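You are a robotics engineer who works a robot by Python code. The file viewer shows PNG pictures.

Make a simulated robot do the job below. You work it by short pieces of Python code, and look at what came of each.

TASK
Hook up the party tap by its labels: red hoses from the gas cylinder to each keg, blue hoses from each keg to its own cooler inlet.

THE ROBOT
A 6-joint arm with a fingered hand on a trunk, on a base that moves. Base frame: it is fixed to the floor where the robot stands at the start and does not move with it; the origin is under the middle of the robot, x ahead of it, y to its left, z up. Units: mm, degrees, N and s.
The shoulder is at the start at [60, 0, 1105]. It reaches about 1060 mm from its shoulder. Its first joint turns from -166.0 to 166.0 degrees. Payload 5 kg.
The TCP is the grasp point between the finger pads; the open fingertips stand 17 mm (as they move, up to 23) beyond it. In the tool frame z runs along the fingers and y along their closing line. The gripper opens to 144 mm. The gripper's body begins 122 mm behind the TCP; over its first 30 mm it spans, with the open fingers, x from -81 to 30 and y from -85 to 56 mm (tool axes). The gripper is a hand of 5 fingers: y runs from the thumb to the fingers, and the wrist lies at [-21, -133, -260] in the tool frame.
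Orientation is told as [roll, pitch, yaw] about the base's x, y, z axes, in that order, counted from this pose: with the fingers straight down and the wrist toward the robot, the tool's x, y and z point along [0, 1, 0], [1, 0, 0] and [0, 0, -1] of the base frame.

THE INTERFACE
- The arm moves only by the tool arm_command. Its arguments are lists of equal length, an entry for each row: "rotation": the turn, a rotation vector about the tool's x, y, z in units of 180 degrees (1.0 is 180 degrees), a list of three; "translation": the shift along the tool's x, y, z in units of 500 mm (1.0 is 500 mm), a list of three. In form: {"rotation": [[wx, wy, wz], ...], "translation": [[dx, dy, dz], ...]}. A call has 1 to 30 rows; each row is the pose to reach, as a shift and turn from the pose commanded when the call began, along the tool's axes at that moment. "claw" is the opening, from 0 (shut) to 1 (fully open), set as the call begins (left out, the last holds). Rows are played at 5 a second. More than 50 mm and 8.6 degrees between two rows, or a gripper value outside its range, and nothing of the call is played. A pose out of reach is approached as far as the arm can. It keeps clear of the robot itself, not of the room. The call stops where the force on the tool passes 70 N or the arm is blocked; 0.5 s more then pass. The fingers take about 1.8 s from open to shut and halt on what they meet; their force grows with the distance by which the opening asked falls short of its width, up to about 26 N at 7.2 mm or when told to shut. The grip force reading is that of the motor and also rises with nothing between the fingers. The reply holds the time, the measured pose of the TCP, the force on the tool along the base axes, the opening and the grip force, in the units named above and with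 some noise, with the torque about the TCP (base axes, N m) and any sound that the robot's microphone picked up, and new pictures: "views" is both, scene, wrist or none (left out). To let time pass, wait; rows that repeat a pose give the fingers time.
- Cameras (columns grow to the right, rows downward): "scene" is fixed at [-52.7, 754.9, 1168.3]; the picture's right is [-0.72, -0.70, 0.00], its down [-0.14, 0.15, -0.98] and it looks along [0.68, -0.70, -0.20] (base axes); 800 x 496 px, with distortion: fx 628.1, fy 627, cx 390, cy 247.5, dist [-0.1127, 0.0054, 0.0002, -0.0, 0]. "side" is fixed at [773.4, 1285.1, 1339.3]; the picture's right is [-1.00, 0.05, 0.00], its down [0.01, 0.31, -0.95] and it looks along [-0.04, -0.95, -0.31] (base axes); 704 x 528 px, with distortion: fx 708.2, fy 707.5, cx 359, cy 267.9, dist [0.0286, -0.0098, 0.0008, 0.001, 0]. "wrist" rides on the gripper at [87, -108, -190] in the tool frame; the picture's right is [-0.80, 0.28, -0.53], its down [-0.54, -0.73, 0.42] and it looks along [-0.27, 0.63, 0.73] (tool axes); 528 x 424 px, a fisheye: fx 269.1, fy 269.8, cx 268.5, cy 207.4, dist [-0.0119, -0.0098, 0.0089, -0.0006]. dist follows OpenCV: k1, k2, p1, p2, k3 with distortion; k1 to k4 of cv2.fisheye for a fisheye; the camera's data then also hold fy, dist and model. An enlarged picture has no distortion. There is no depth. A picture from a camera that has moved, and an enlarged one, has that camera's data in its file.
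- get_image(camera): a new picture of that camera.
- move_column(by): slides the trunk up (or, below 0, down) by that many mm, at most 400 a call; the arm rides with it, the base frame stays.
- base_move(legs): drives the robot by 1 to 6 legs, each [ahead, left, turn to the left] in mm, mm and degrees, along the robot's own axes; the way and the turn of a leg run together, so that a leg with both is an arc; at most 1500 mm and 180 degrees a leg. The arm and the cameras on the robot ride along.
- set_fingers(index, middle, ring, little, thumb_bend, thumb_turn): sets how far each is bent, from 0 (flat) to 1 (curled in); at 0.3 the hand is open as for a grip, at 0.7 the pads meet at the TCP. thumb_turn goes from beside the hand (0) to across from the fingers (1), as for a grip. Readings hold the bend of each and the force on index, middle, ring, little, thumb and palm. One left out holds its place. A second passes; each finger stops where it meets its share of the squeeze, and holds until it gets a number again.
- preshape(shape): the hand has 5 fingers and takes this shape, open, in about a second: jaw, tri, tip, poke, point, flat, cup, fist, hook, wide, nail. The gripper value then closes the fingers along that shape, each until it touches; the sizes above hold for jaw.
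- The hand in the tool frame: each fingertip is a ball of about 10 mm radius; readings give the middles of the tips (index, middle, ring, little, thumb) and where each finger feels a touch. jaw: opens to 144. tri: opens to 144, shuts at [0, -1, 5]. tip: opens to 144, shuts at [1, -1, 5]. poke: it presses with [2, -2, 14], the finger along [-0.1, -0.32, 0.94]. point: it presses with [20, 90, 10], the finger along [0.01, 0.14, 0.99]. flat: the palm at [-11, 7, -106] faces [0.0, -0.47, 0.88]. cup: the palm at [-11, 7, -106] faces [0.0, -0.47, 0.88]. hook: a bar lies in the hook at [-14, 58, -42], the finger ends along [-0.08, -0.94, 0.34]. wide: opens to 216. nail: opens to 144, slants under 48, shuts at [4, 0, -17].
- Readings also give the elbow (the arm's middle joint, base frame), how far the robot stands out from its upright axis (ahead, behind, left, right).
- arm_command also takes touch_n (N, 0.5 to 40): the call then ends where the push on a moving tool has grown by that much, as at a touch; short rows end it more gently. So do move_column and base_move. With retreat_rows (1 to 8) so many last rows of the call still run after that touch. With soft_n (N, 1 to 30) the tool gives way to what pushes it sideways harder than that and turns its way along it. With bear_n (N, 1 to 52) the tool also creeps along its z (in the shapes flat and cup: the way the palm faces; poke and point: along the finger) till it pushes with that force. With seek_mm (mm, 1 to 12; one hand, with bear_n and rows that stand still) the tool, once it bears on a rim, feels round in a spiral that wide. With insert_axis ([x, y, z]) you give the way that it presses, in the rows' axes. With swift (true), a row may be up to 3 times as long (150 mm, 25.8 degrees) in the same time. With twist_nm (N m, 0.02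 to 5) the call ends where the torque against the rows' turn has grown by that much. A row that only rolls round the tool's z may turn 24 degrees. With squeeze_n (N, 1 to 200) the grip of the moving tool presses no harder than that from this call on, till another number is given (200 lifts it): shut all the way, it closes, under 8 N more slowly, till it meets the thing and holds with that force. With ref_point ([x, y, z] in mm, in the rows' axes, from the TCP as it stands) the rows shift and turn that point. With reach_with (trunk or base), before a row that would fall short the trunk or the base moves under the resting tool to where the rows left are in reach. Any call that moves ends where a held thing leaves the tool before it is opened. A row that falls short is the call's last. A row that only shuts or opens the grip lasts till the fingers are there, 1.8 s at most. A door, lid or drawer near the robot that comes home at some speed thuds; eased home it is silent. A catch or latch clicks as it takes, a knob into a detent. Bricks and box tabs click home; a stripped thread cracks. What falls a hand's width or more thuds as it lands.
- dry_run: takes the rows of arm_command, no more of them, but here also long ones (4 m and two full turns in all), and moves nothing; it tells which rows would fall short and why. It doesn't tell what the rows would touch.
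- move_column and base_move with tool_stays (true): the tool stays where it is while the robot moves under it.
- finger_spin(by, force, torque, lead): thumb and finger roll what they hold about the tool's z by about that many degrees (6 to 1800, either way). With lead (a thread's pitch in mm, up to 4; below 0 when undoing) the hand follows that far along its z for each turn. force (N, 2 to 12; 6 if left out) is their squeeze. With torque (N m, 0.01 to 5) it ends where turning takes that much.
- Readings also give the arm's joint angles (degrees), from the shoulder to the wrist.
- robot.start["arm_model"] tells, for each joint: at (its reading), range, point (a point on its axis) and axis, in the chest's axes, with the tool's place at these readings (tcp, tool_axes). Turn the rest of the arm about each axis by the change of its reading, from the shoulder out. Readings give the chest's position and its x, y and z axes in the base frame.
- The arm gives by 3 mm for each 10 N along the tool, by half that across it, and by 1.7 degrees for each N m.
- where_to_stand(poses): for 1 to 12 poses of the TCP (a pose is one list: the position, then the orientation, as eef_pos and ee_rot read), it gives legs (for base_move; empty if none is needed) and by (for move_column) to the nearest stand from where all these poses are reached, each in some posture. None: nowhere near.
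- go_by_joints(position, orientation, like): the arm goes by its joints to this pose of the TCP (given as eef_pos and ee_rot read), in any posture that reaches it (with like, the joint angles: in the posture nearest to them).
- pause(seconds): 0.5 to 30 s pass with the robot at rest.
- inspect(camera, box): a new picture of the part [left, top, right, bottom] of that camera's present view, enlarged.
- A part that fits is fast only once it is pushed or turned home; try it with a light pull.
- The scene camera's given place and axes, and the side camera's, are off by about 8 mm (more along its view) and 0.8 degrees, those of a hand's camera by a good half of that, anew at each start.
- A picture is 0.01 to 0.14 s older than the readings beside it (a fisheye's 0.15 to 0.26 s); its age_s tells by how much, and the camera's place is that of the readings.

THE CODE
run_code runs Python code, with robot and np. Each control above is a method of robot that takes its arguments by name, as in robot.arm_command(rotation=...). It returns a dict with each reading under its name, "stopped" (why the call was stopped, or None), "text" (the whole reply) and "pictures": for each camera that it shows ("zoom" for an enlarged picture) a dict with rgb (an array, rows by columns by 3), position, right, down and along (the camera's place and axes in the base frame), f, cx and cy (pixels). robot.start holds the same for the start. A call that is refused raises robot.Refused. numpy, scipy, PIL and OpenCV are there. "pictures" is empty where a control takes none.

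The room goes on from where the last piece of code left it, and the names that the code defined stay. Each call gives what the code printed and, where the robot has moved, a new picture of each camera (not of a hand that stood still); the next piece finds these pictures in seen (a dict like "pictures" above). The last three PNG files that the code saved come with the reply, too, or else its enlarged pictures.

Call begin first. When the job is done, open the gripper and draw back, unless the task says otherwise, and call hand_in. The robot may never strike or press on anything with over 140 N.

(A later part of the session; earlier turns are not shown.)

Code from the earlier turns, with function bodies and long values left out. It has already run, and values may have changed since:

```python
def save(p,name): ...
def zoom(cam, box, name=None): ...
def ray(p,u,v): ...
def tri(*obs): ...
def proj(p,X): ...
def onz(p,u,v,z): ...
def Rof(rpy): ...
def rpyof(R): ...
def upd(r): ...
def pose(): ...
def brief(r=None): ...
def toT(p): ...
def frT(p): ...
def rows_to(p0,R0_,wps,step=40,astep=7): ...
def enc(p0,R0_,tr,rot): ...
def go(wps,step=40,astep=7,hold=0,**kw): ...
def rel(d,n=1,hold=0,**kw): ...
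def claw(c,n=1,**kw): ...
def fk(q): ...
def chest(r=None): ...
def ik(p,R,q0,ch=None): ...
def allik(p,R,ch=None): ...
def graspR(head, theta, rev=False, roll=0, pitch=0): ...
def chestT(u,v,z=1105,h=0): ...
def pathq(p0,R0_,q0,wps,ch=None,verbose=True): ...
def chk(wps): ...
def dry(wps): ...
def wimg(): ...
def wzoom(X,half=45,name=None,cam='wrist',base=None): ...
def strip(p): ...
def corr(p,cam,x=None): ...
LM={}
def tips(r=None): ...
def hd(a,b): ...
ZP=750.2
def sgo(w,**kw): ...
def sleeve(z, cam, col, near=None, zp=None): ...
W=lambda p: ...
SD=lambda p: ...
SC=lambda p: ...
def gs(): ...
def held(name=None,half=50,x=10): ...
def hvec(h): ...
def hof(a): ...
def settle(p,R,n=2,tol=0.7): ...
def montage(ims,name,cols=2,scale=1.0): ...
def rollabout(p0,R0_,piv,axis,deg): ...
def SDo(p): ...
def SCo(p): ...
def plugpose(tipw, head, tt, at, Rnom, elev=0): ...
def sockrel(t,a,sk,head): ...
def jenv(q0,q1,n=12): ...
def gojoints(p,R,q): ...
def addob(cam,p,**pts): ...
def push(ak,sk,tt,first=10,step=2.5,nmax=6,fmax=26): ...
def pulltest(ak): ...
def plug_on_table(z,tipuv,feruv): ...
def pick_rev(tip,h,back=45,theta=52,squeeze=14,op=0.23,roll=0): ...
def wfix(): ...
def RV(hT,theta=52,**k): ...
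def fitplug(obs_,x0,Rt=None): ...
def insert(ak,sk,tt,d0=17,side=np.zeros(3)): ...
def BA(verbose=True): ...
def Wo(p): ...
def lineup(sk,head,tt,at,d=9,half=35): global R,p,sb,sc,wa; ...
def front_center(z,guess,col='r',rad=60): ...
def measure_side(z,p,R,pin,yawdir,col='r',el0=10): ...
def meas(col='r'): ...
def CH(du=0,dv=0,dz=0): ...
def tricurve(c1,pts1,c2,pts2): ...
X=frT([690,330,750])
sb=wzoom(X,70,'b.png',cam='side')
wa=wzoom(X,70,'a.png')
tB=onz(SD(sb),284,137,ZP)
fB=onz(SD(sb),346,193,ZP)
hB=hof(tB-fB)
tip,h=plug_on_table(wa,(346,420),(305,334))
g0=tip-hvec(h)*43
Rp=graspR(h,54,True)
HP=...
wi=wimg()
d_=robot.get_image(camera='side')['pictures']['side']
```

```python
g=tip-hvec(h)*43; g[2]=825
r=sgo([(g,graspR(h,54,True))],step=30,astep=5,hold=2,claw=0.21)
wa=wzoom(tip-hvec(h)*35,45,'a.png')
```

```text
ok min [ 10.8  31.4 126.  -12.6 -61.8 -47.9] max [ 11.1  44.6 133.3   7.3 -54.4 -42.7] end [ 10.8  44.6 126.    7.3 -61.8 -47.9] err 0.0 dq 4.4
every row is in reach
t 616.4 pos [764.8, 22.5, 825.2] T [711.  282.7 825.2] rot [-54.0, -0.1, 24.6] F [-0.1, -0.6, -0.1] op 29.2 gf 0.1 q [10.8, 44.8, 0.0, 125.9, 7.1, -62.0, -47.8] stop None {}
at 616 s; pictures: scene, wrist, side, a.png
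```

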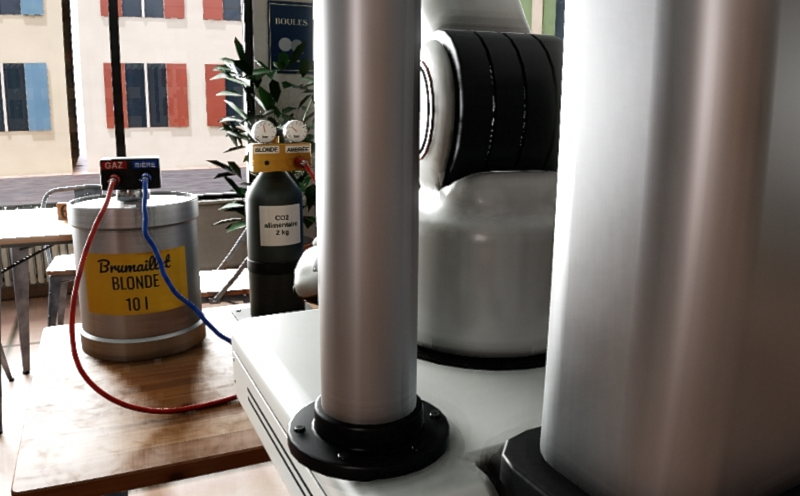

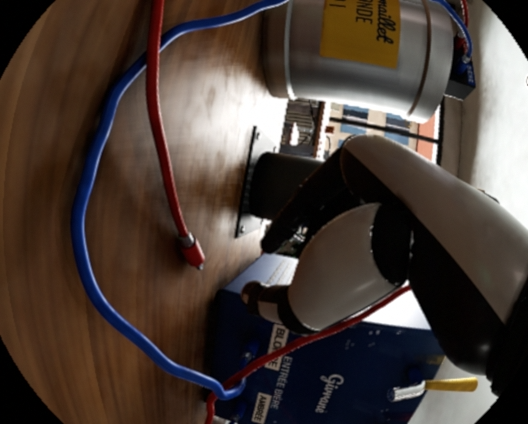

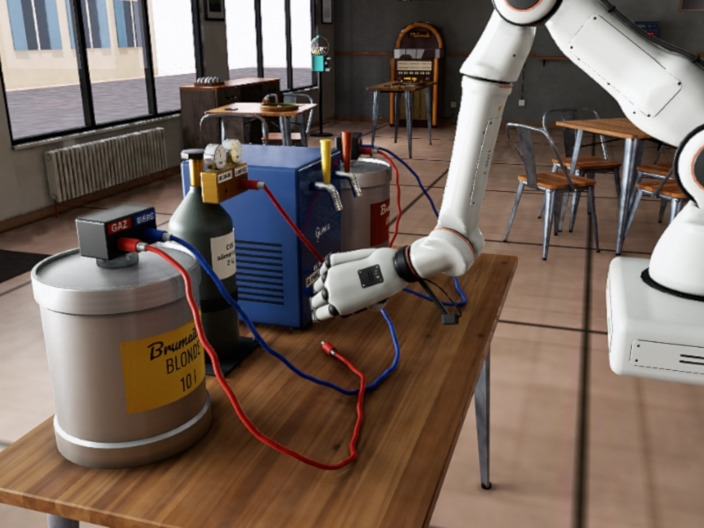

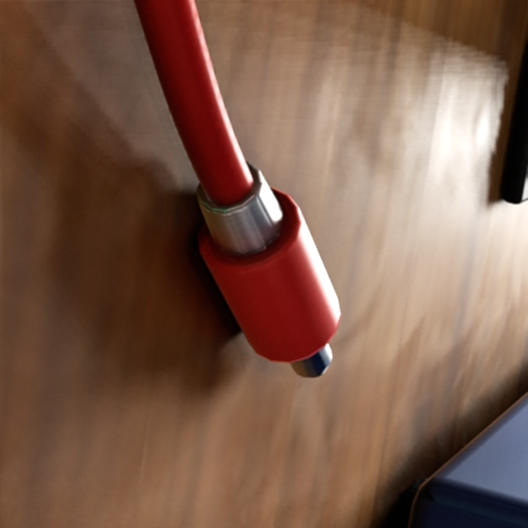

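```python
f_=onz(W(wa),230,186,ZP); b_=onz(W(wa),251,229,ZP); s_=onz(W(wa),295,320,ZP); h=hof(s_-(f_+b_)/2); a=hvec(h)
print(toT(f_),toT(b_),toT(s_))
tip=(f_+a*62+b_+a*50+s_+a*18)/3; print(toT(tip),h+20)
r=pick_rev(tip,h,back=43,theta=54,op=0.21)
p,R=pose(); d=p-(tip-a*43); print('off along %.1f left %.1f'%(d@a,d@hvec(h+90)))
wa=wzoom(p,45,'a.png'); sb=wzoom(p,45,'b.png',cam='side')
```

```text
[697.6 293.5 750.2] [706.7 284.5 750.2] [728.4 262.7 750.2]
[741.5 249.5 750.2] -45.10416248161199
 ok min [ 11.1  46.9 121.1   7.2 -67.6 -47.5] max [ 11.4  54.3 125.    8.5 -63.4 -46.9] end [ 11.4  54.3 121.1   8.5 -67.6 -46.9] err 0.0 dq 2.5
every row is in reach
t 617.9 pos [763.8, 21.4, 767.0] T [710.4 281.3 767. ] rot [-54.0, -0.1, 24.6] F [0.4, -0.4, -0.1] op 29.2 gf 0.0 q [11.0, 54.7, 0.0, 120.7, 9.3, -67.6, -47.0] stop None {}
t 621.2 pos [765.9, 17.7, 754.7] T [713.7 278.6 754.7] rot [-53.9, 0.0, 25.1] F [1.2, -0.2, -0.5] op 32.6 gf 0.0 q [11.6, 56.8, 0.0, 119.2, 8.4, -68.2, -46.8] stop stopped in row 10: the force on the tool changed by as much as was asked; the commanded pose now lies on the row's line, as far along as the tool got {}
   op 32.6 ff [0.1, 0.0, 0.0, 0.0, 0.0, 0.1] touch None meanF None
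[[733.8 293.2 751.7]
 [697.7 258.  752.3]]
off along 2.8 left 0.8
at 621 s; pictures: scene, wrist, side, a.png, b.png
```

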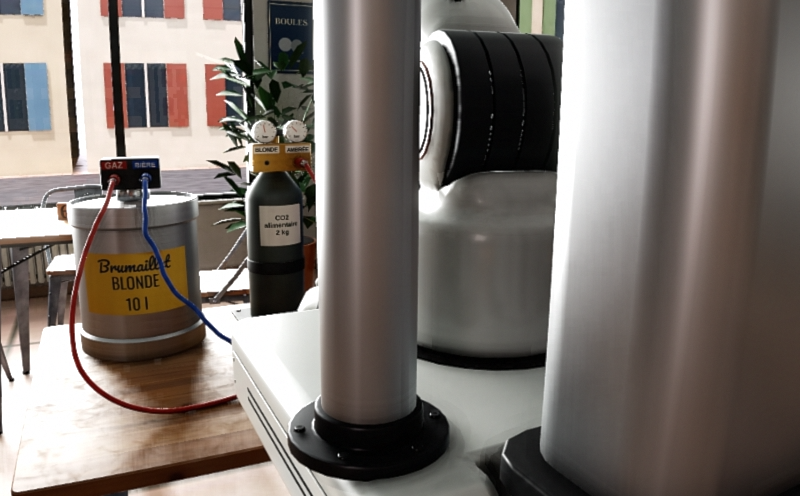

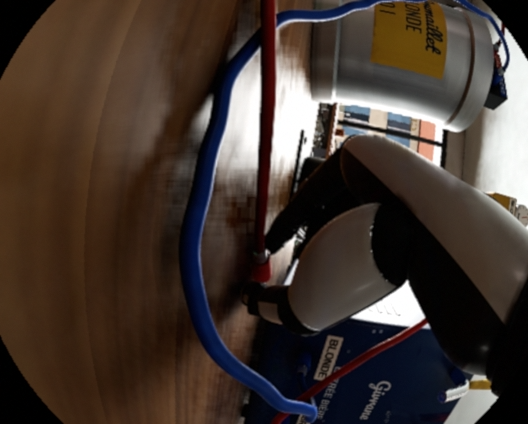

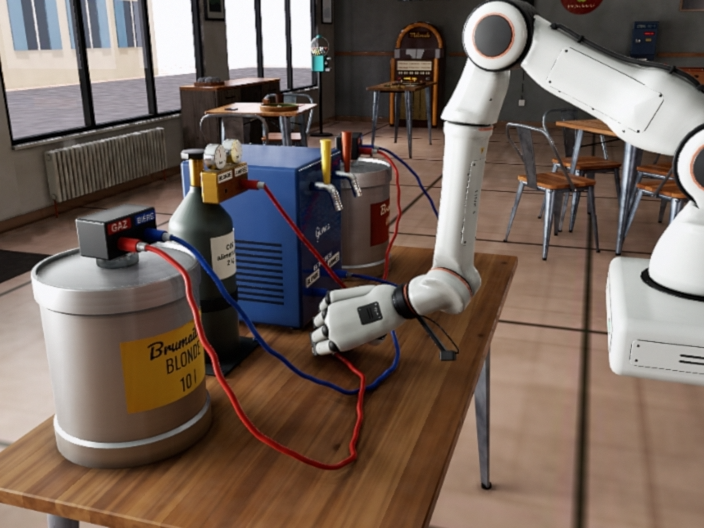

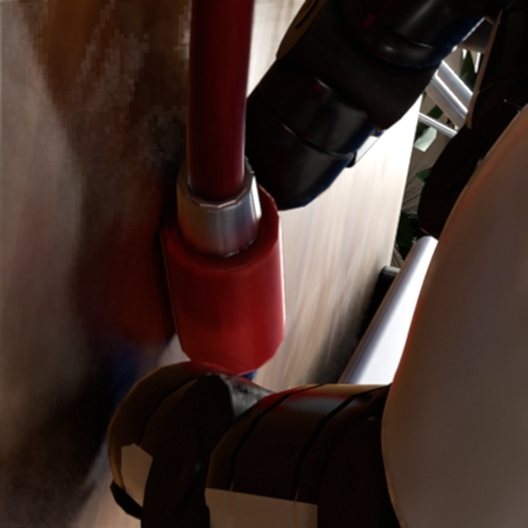

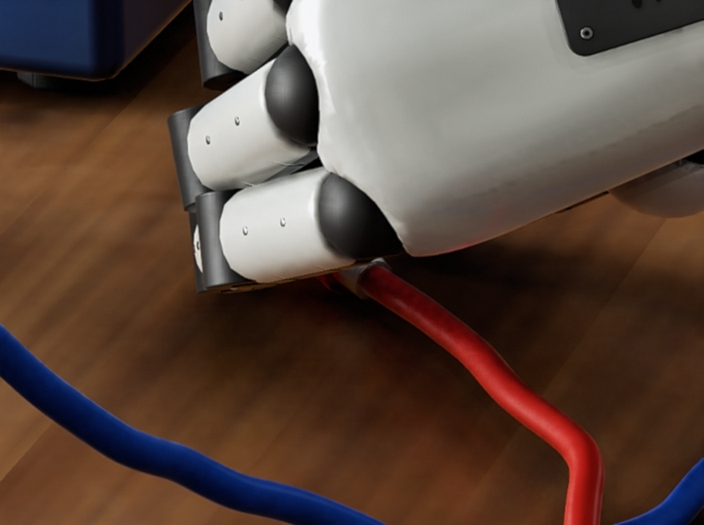

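```python
r=rel(-a*4+[0,0,2],n=2,hold=2)
r=rel([0,0,-6],n=6,touch_n=3); brief(); gs(); print(toT(tips()[[0,4]]))
p,R=pose(); d=p-(tip-a*43); print('off along %.1f left %.1f'%(d@a,d@hvec(h+90)))
w=[(frT([712,300,785]),RV(-38,56)),(frT([725,360,800]),RV(-3,58))]
Qs,ok=chk(w); t_=dry(w)
r=claw(0.0,n=7,squeeze_n=200); brief(); gs()
if ok and 'every row' in t_:
    r=rel([0,0,12],n=2); r=go(w,step=15,astep=4,hold=1); brief(); gs()
p,R=pose(); wa=wzoom(p,45,'a.png'); sb=wzoom(p,45,'b.png',cam='side')
```

```text
t 623.7 pos [762.6, 21.2, 753.6] T [709.4 280.7 753.6] rot [-54.0, 0.0, 25.1] F [-0.1, 0.2, 0.4] op 29.2 gf 7.7 q [11.3, 56.8, 0.0, 119.7, 9.0, -68.9, -46.7] stop stopped in row 5: the force on the tool changed by as much as was asked; the commanded pose now lies on the row's line, as far along as the tool got {}
   op 29.2 ff [1.1, 0.1, 0.0, 0.0, 1.2, 0.0] touch [[2.3, 10.4, 6.9], None, None, None, [0.9, -11.7, 6.5]] meanF None
[[723.3 292.8 751.5]
 [698.1 266.3 752.4]]
off along -1.8 left -0.7
 ok min [ 11.8  52.3 113.4 -47.7 -69.7 -47.1] max [ 21.9  55.2 123.1   6.5 -69.1 -37.1] end [ 21.9  53.7 113.4 -47.7 -69.7 -37.1] err 0.0 dq 4.2
every row is in reach
t 625.5 pos [763.9, 19.9, 755.5] T [711.  280.  755.5] rot [-54.2, -0.4, 25.1] F [1.4, -0.7, 8.3] op 18.6 gf 26.2 q [11.4, 56.8, 0.0, 119.6, 9.1, -69.3, -46.5] stop None {}
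   op 18.6 ff [28.2, 0.0, 0.0, 0.0, 20.4, 0.0] touch [[3.7, 11.1, 7.7], None, None, None, [1.1, -8.2, 3.3]] meanF [0.84, -0.03, 3.73]
t 629.4 pos [804.8, 89.6, 798.3] T [725.6 359.5 798.3] rot [-57.8, 0.2, 66.5] F [-0.1, 0.2, -0.9] op 14.7 gf 11.4 q [21.5, 53.9, 0.0, 113.3, -46.9, -69.2, -37.5] stop None {}
   op 14.7 ff [15.3, 0.0, 0.0, 0.0, 15.3, 0.0] touch [[1.5, 7.7, 3.8], None, None, None, [-0.6, -9.4, 4.4]] meanF None
at 629 s; pictures: scene, wrist, side, a.png, b.png
```

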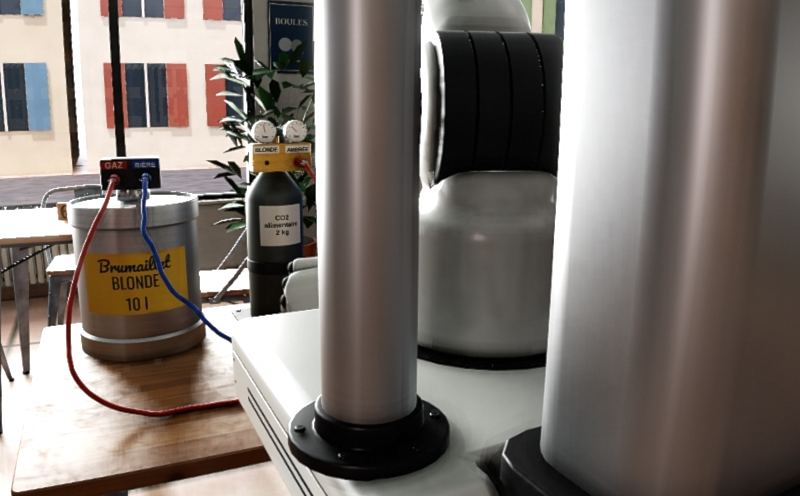

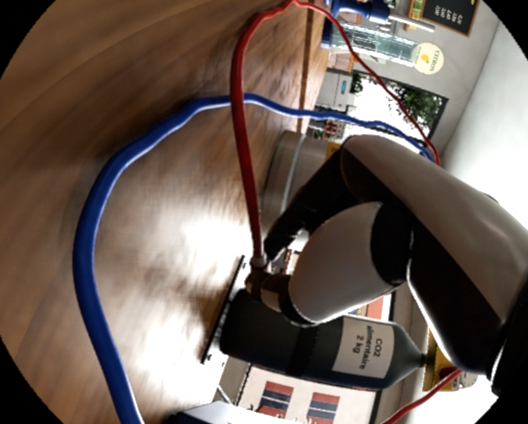

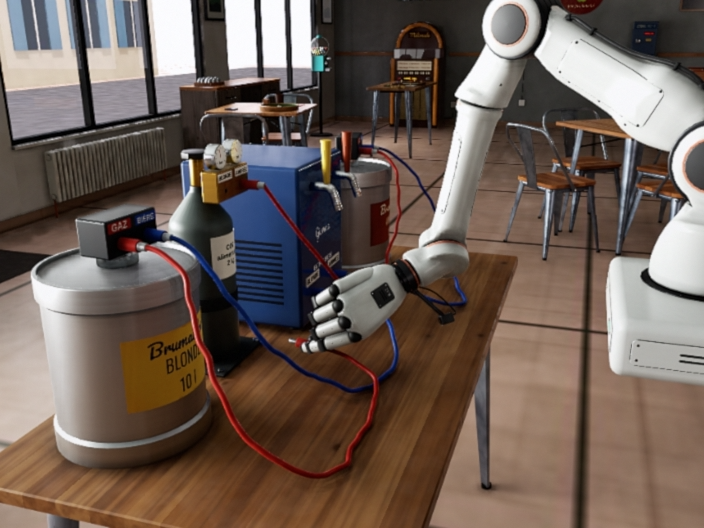

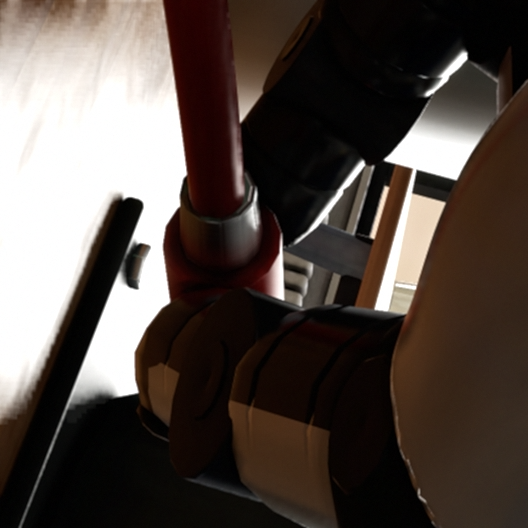

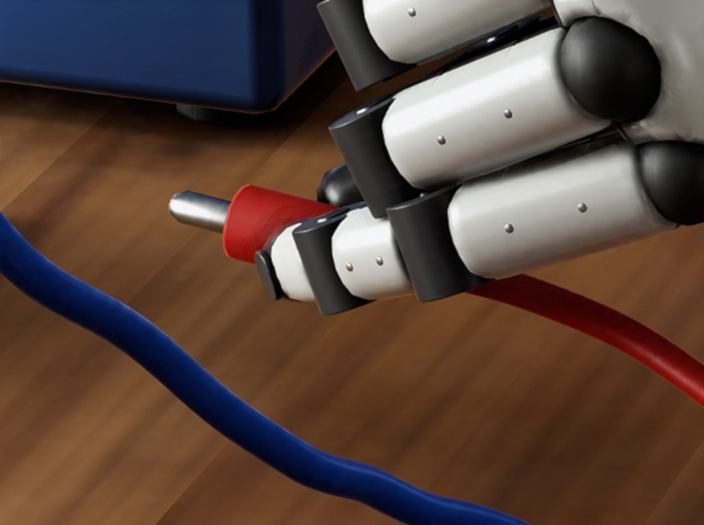

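```python
sk=LM['Gbl'].copy(); head=-20.2; ak=hvec(head); g=sk-ak*86+[0,0,4]
ws=[(frT([740,372,900]),RV(-2,60)),(frT([760,378,1000]),RV(0,60)),(g,graspR(head,54,True))]
Qs,ok=chk(ws); t_=dry(ws)
if ok and 'every row' in t_:
  for w_ in ws:
    r=go([w_],step=17,astep=3,hold=(2 if w_ is ws[-1] else 0)); gs()
    tc=r.get('touch')
    if r['stopped'] or not tc or not tc[0] or tc[0][2]<0: break
brief()
p,R=pose(); wa=wzoom(p+ak*20,55,'a.png'); sc=wzoom(p+ak*35,40,'c.png',cam='scene'); sb=wzoom(p+ak*35,45,'b.png',cam='side')
for n in ('Gbl',): print(n,proj(SD(sb),LM[n]),proj(SC(sc),LM[n]),proj(Wo(wa),LM[n]))
```

```text
ok min [ 17.8  21.4 108.5 -80.1 -68.9 -36.4] max [ 21.4  51.4 118.3 -47.7 -59.5   9.2] end [ 17.8  21.4 108.5 -80.1 -59.5   9.2] err 0.0 dq 5.3
every row is in reach
   op 16.0 ff [10.2, 0.1, 0.1, 0.1, 10.2, 0.0] touch [[0.4, 8.1, 3.7], None, None, None, [0.3, -9.4, 4.4]] meanF None
   op 15.1 ff [10.1, 0.0, 0.1, 0.0, 10.1, 0.0] touch [[0.8, 8.0, 4.9], None, None, None, [0.4, -9.0, 3.9]] meanF None
   op 15.9 ff [9.4, 0.0, 0.0, 0.0, 9.5, 0.0] touch [[1.2, 7.7, 5.4], None, None, None, [0.3, -9.0, 4.5]] meanF [0.25, 0.23, 0.12]
t 634.7 pos [865.1, 88.5, 1081.5] T [ 782.7  379.  1081.5] rot [-54.2, -0.2, 70.0] F [-1.0, -0.6, -0.1] op 15.9 gf 11.9 q [17.8, 21.7, 0.0, 108.3, -79.7, -59.7, 8.8] stop None {}
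Gbl [135.4 229.8] [320.5 228.6] [250.2 391. ]
at 635 s; pictures: scene, wrist, side, a.png, c.png, b.png
```

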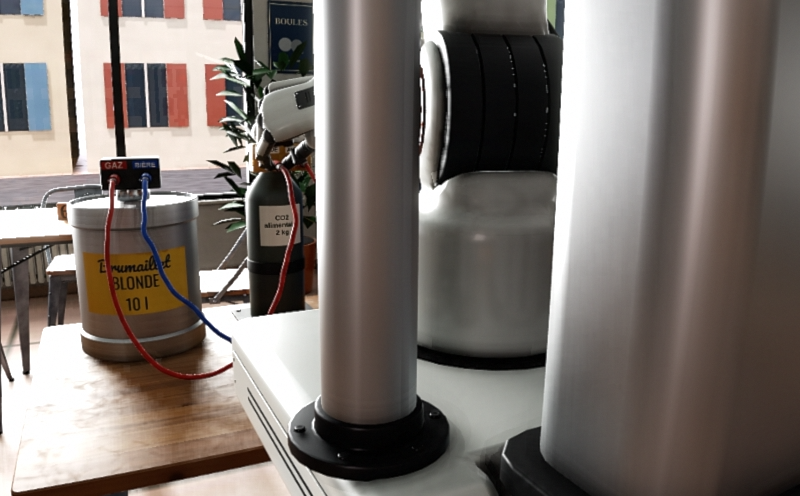

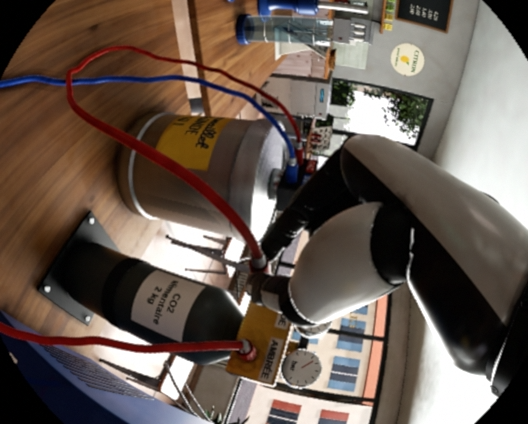

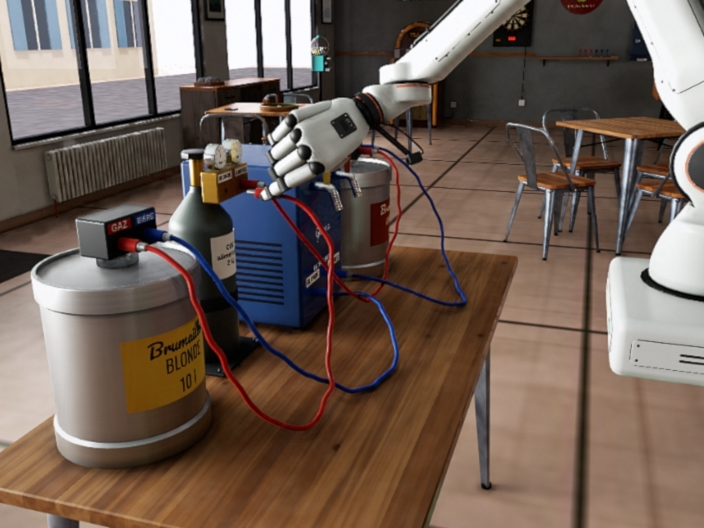

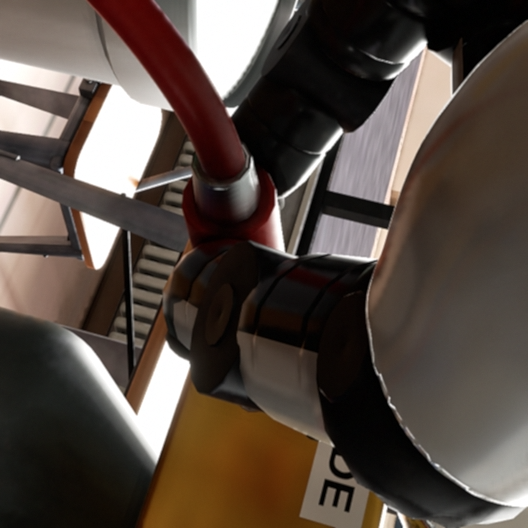

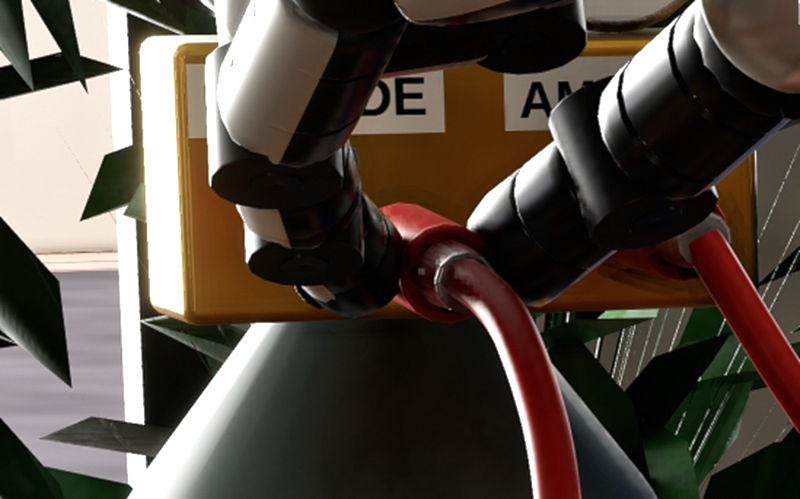

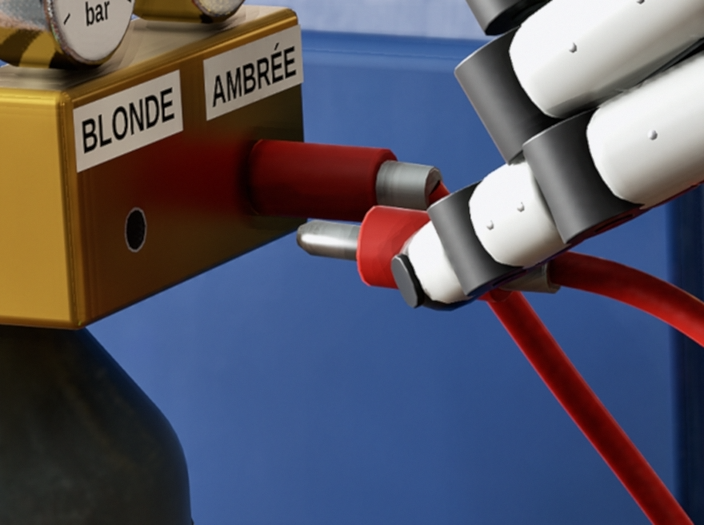

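```python
ob=[(SD(sb),297,236,0),(SD(sb),371,246,18),(SD(sb),556,267,62),(SC(sc),463,282,62),(SC(sc),447,273,50),(Wo(wa),223,162,62),(Wo(wa),229,202,50)]
t,a,e=fitplug(ob,np.r_[p+ak*40,head,0],R); print(e); sockrel(t,a,sk,head)
tt,at=R.T@(t-p),R.T@a; print(tt,at)
for c,u,v,s in ob: print((u,v),np.round(proj(c,t-a*s)))
if e<1.6 and abs(a[2])<0.2: lineup(sk,head,tt,at)
```

```text
0.846458578237538
tip rel socket: along -40.4 left 0.3 up 1.1 | yaw err -0.6 elev 2.3
[-23.6   0.1  39.2] [-0.6 -0.   0.8]
(297, 236) [298. 236.]
(371, 246) [371. 245.]
(556, 267) [553. 265.]
(463, 282) [464. 278.]
(447, 273) [446. 270.]
(223, 162) [219. 163.]
(229, 202) [225. 198.]
 ok min [ 17.   23.8 100.1 -84.9 -60.1  12.9] max [ 17.5  26.1 104.3 -82.4 -59.9  16.8] end [ 17.   26.1 100.1 -84.9 -60.1  16.8] err 0.0 dq 4.2
every row is in reach
t 636.0 pos [894.9, 77.8, 1080.5] T [ 814.3  379.2 1080.5] rot [-51.8, 0.2, 70.5] F [-0.6, -0.2, -1.0] op 16.0 gf 11.4 q [16.6, 26.2, 0.0, 100.0, -85.3, -59.3, 16.6] stop None {}
   op 15.5 ff [9.1, 0.0, 0.1, 0.0, 9.1, 0.1] touch [[2.6, 8.7, 4.4], None, None, None, [0.3, -8.9, 3.4]] meanF [0.12, -0.11, -0.38]
pose err [ 1.  -0.8  0.5]
side  [[153.0, 235.0], [199.0, 238.0], [292.0, 245.0], [460.0, 256.0], [523.0, 260.0]]
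scene [[332.0, 237.0], [345.0, 241.0], [374.0, 248.0], [426.0, 263.0], [446.0, 269.0]]
wrist [[252.0, 413.0], [248.0, 390.0], [239.0, 341.0], [221.0, 239.0], [214.0, 196.0]]
at 637 s; pictures: scene, wrist, side, a.png, c.png, b.png
```

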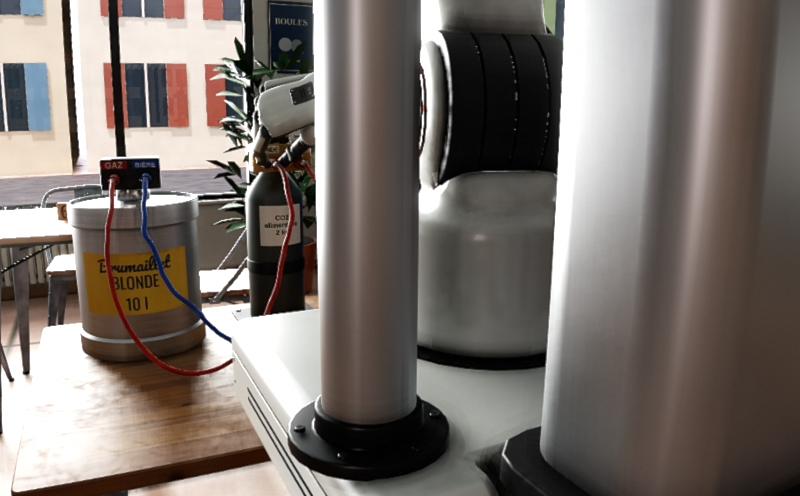

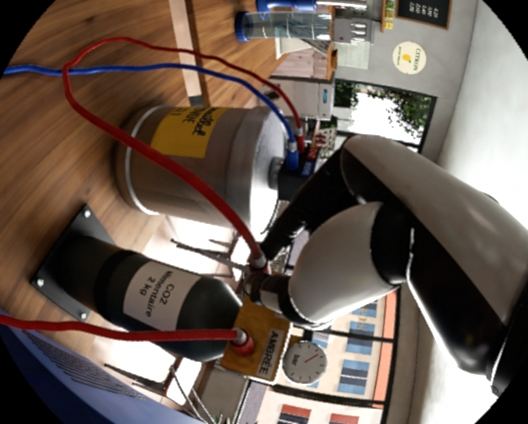

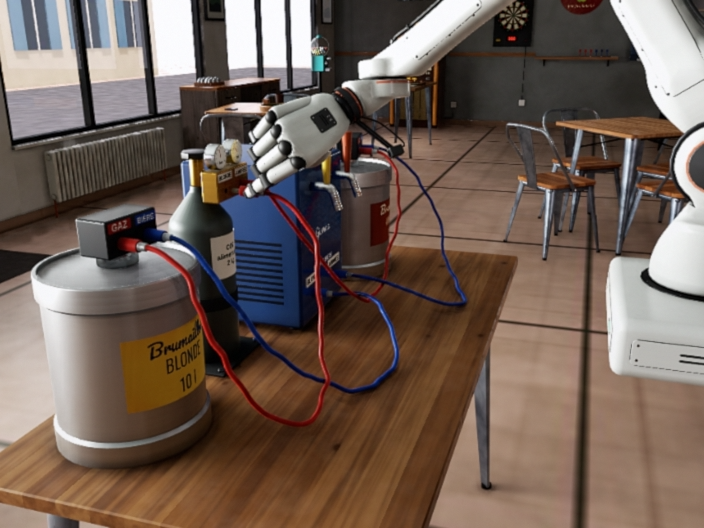

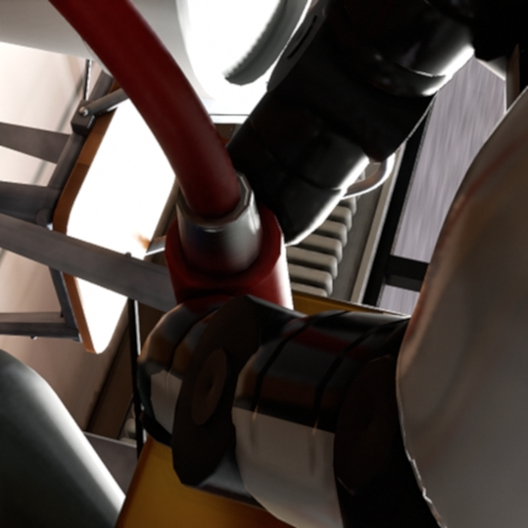

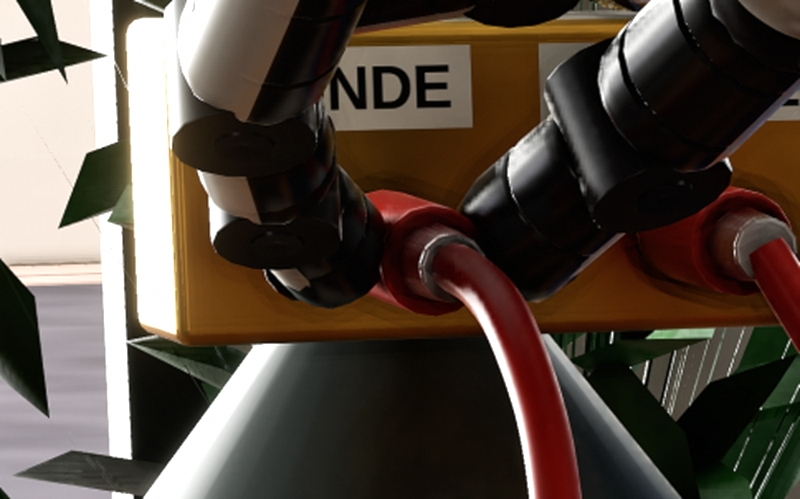

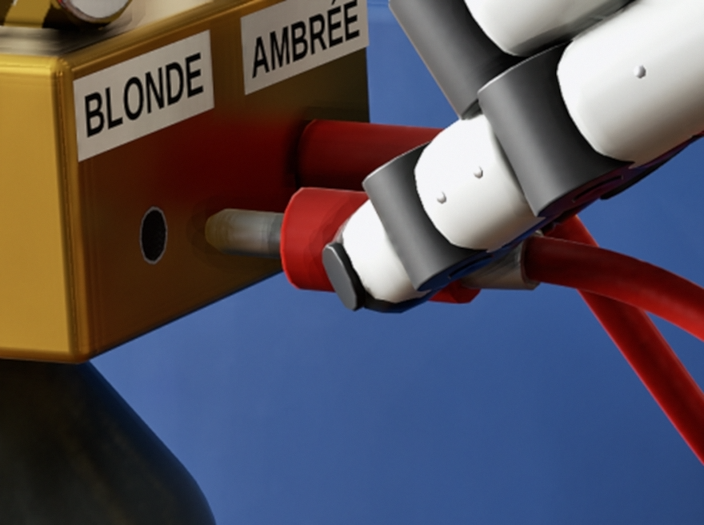

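```python
corr_=hvec(head+90)*0.0+np.array([0,0,-1.0])
r=rel(corr_+ak*3,n=1)
al=insert(ak,sk,tt,d0=16)
if al>5: r=push(ak,sk,tt,first=9)
p,R=pose(); sb=wzoom(sk-ak*20,35,'b.png',cam='side'); sc=wzoom(sk-ak*20,35,'c.png',cam='scene')
```

```text
t 639.7 pos [911.1, 70.7, 1082.3] T [ 832.   378.1 1082.3] rot [-52.0, -0.2, 70.5] F [0.2, 0.9, -0.5] op 14.5 gf 20.8 q [16.4, 28.5, 0.0, 96.5, -85.5, -59.7, 18.1] stop stopped in row 8: the force on the tool changed by as much as was asked; the commanded pose now lies on the row's line, as far along as the tool got {}
   op 14.5 ff [17.9, 0.0, 0.0, 0.0, 17.7, 0.0] touch [[2.1, 8.2, 5.2], None, None, None, [0.7, -9.0, 4.1]] meanF None
tip along 8.7
along 13.8 F 6.9 [-6.1, 3.4, 0.4] None [24.8, 0.1, 0.0, 0.0, 23.5, 0.0] None
along 15.5 F 8.7 [-8.1, 3.1, -0.2] None [24.4, 0.0, 0.0, 0.0, 24.1, 0.1] None
along 15.6 F 13.3 [-12.2, 5.3, 1.1] None [25.1, 0.0, 0.0, 0.0, 24.1, 0.1] None
along 18.3 F 12.3 [-11.1, 5.4, 0.9] snap [25.6, 0.0, 0.1, 0.0, 24.1, 0.0] None
at 644 s; pictures: scene, wrist, side, b.png, c.png
```

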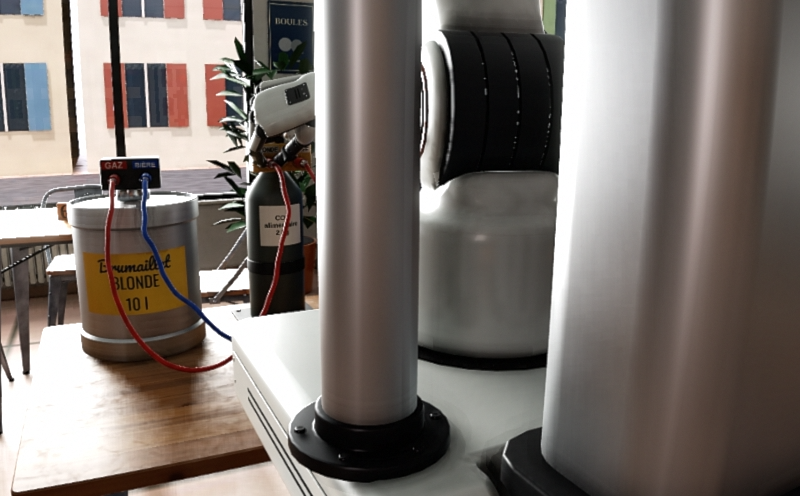

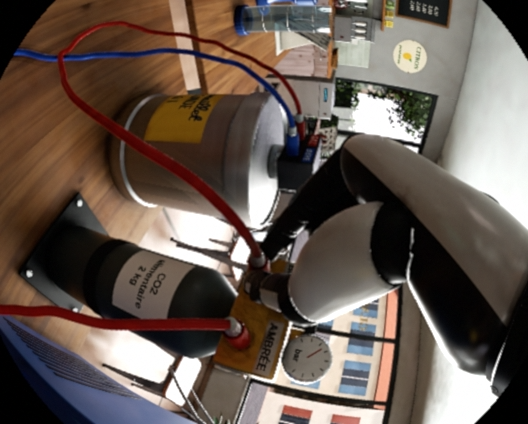

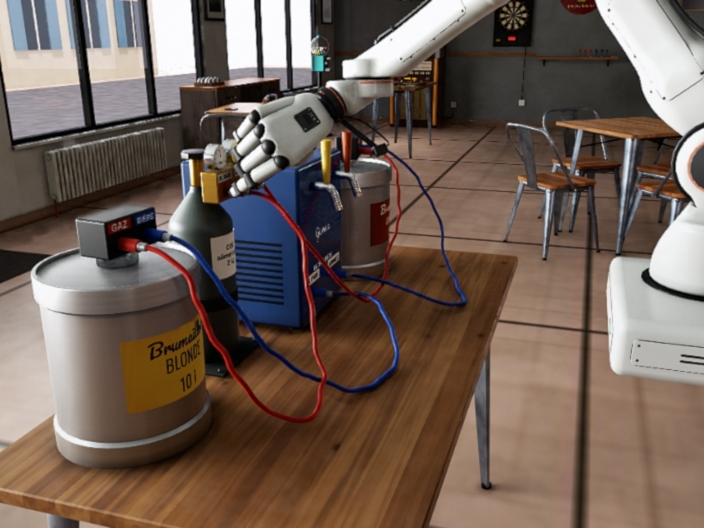

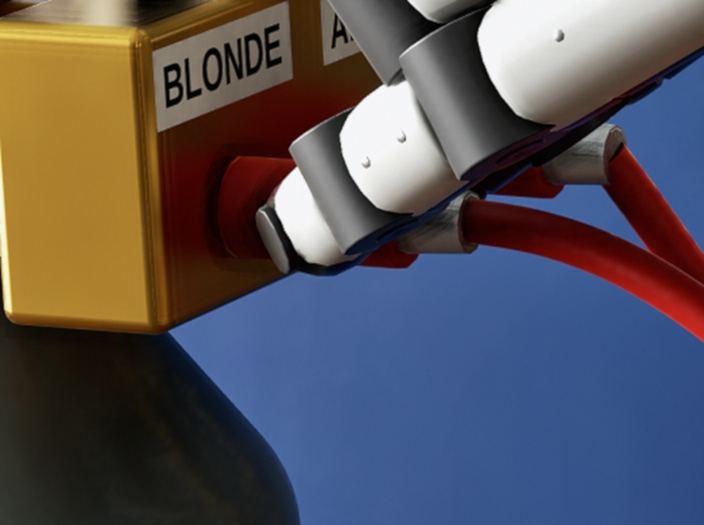

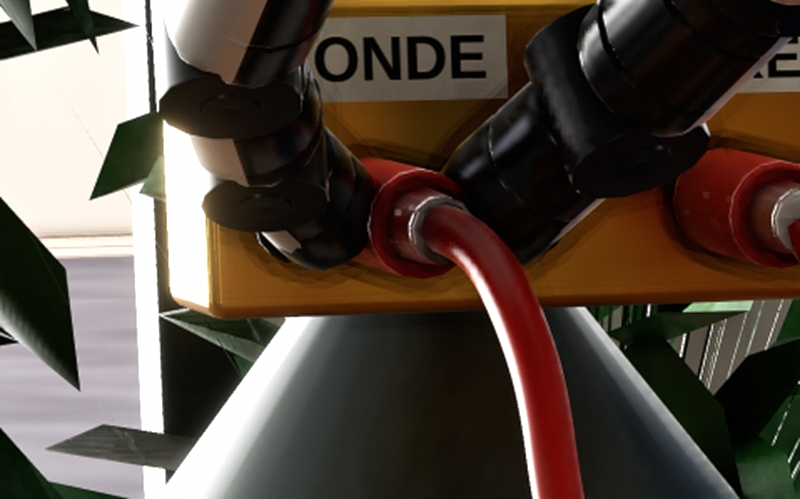

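```python
r=pulltest(ak)
r=claw(0.22,n=4); gs()
p,R=pose()
r=sgo([(p+[0,0,35]-ak*15,R),(p+[0,0,70]-ak*150,R)],step=20,hold=1)
sb=wzoom((LM['Gbl']+LM['Gam'])/2-ak*20,40,'b.png',cam='side'); wa=wzoom((LM['Gbl']+LM['Gam'])/2-ak*20,60,'a.png')
```

```text
pull -7.2 [ 841.3  379.4 1083.1] None
  pull -0.5 [ 841.2  377.9 1082.7] None
  pull 2.9 [ 840.7  377.8 1082.2] None
  pull 5.9 [ 840.7  377.7 1082.5] None
   op 33.5 ff [0.0, 0.0, 0.0, 0.0, 0.0, 0.0] touch None meanF [0.44, 0.3, 0.11]
 ok min [ 16.3   4.1  95.5 -87.8 -65.4  20.3] max [ 21.7  27.5 119.2 -86.8 -60.2  22.8] end [ 21.7   4.1 119.2 -87.1 -65.4  20.7] err 0.0 dq 3.7
every row is in reach
t 652.3 pos [775.8, 120.8, 1154.0] T [ 687.7  378.9 1154. ] rot [-52.0, -0.5, 70.4] F [-0.9, 0.3, -0.7] op 33.6 gf 0.1 q [21.8, 3.7, 0.0, 119.4, -87.3, -65.6, 21.4] stop None {}
at 652 s; pictures: scene, wrist, side, b.png, a.png
```

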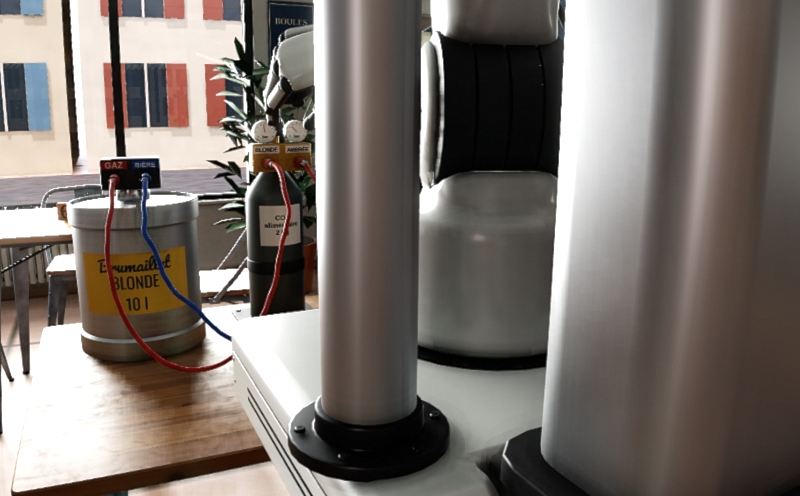

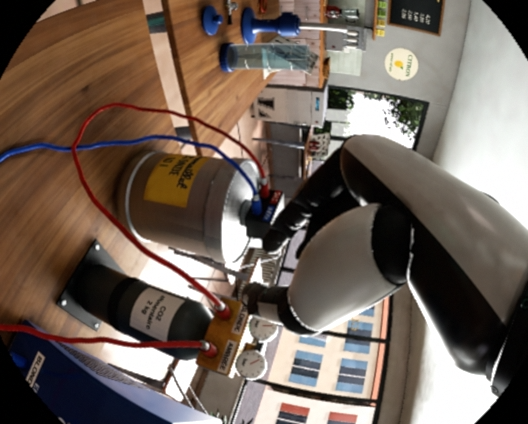

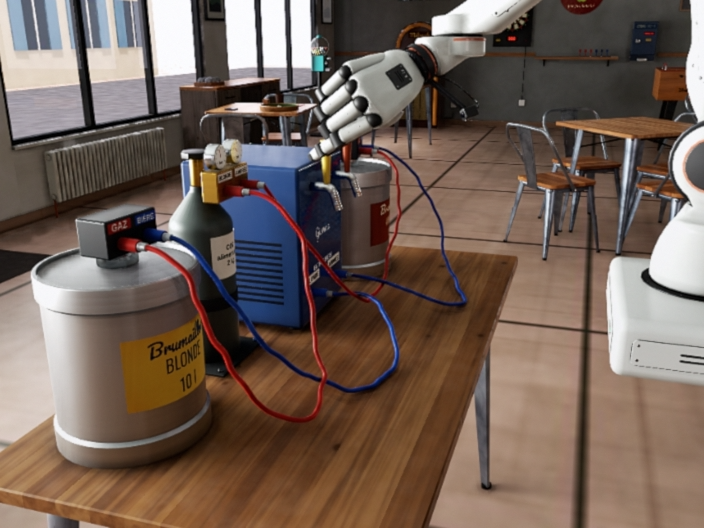

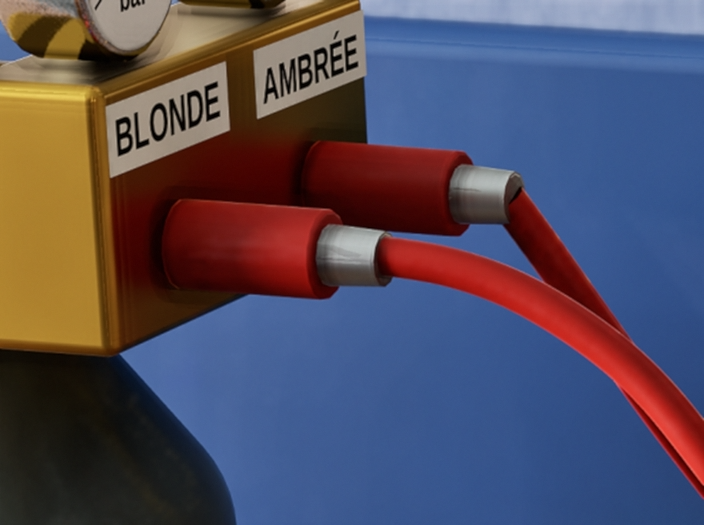

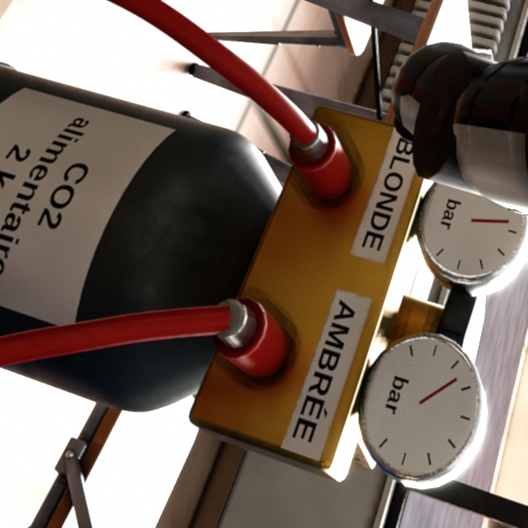

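```python
r=sgo([(frT([640,379,1200]),RV(0,52))],step=30,hold=1)
r=upd(robot.base_move(legs=[[-90,-420,0]])); brief(); STN=6
r=upd(robot.preshape(shape='jaw')); r=claw(1.0,n=3); brief()
r=upd(robot.pause(seconds=3))
ims=[]
for n1,n2 in (('K1gas','K1beer'),('Gbl','Gam'),('Cbl','Cam'),('K2gas','K2beer')):
    X=(LM[n1]+LM[n2])/2-hvec(-20)*20
    ims.append(wzoom(X,50 if n1=='Cbl' else 35,cam='side')['rgb'])
montage(ims,'b.png',cols=2)
ims=[]
for n1,n2 in (('K1gas','K1beer'),('Gbl','Gam'),('Cbl','Cam'),('K2gas','K2beer')):
    X=(LM[n1]+LM[n2])/2-hvec(-20)*20
    ims.append(wzoom(X,65 if n1=='Cbl' else 45,cam='scene')['rgb'])
montage(ims,'c.png',cols=2)
wa=wzoom((LM['K2gas']+LM['K2beer'])/2-[0,0,60],100,'a.png')
```

```text
ok min [ 22.6  -6.9 120.6 -90.7 -70.   23.1] max [ 24.5   1.  123.5 -88.1 -66.8  29. ] end [ 24.5  -6.9 123.5 -90.7 -70.   29. ] err 0.0 dq 2.6
every row is in reach
t 653.4 pos [730.3, 136.5, 1198.8] T [ 639.6  378.  1198.8] rot [-51.9, 0.0, 69.9] F [-0.1, 0.4, -0.3] op 33.6 gf 0.1 q [24.2, -6.7, 0.0, 123.6, -90.8, -69.5, 28.9] stop None {}
t 656.1 pos [502.0, -227.9, 1198.0] T [ 549.7  -42.5 1198. ] rot [-51.8, 0.1, 70.2] F [1.1, 0.3, -0.1] op 33.6 gf 0.1 q [24.2, -6.7, 0.0, 123.5, -90.8, -69.6, 29.0] stop None {}
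t 657.9 pos [501.7, -228.2, 1198.0] T [ 549.5  -42.8 1198. ] rot [-51.8, 0.1, 70.1] F [-0.2, -0.1, -0.3] op 137.5 gf 0.0 q [24.2, -6.7, 0.0, 123.5, -90.8, -69.5, 29.0] stop None {}
at 668 s; pictures: scene, wrist, side, b.png, c.png, a.png
```

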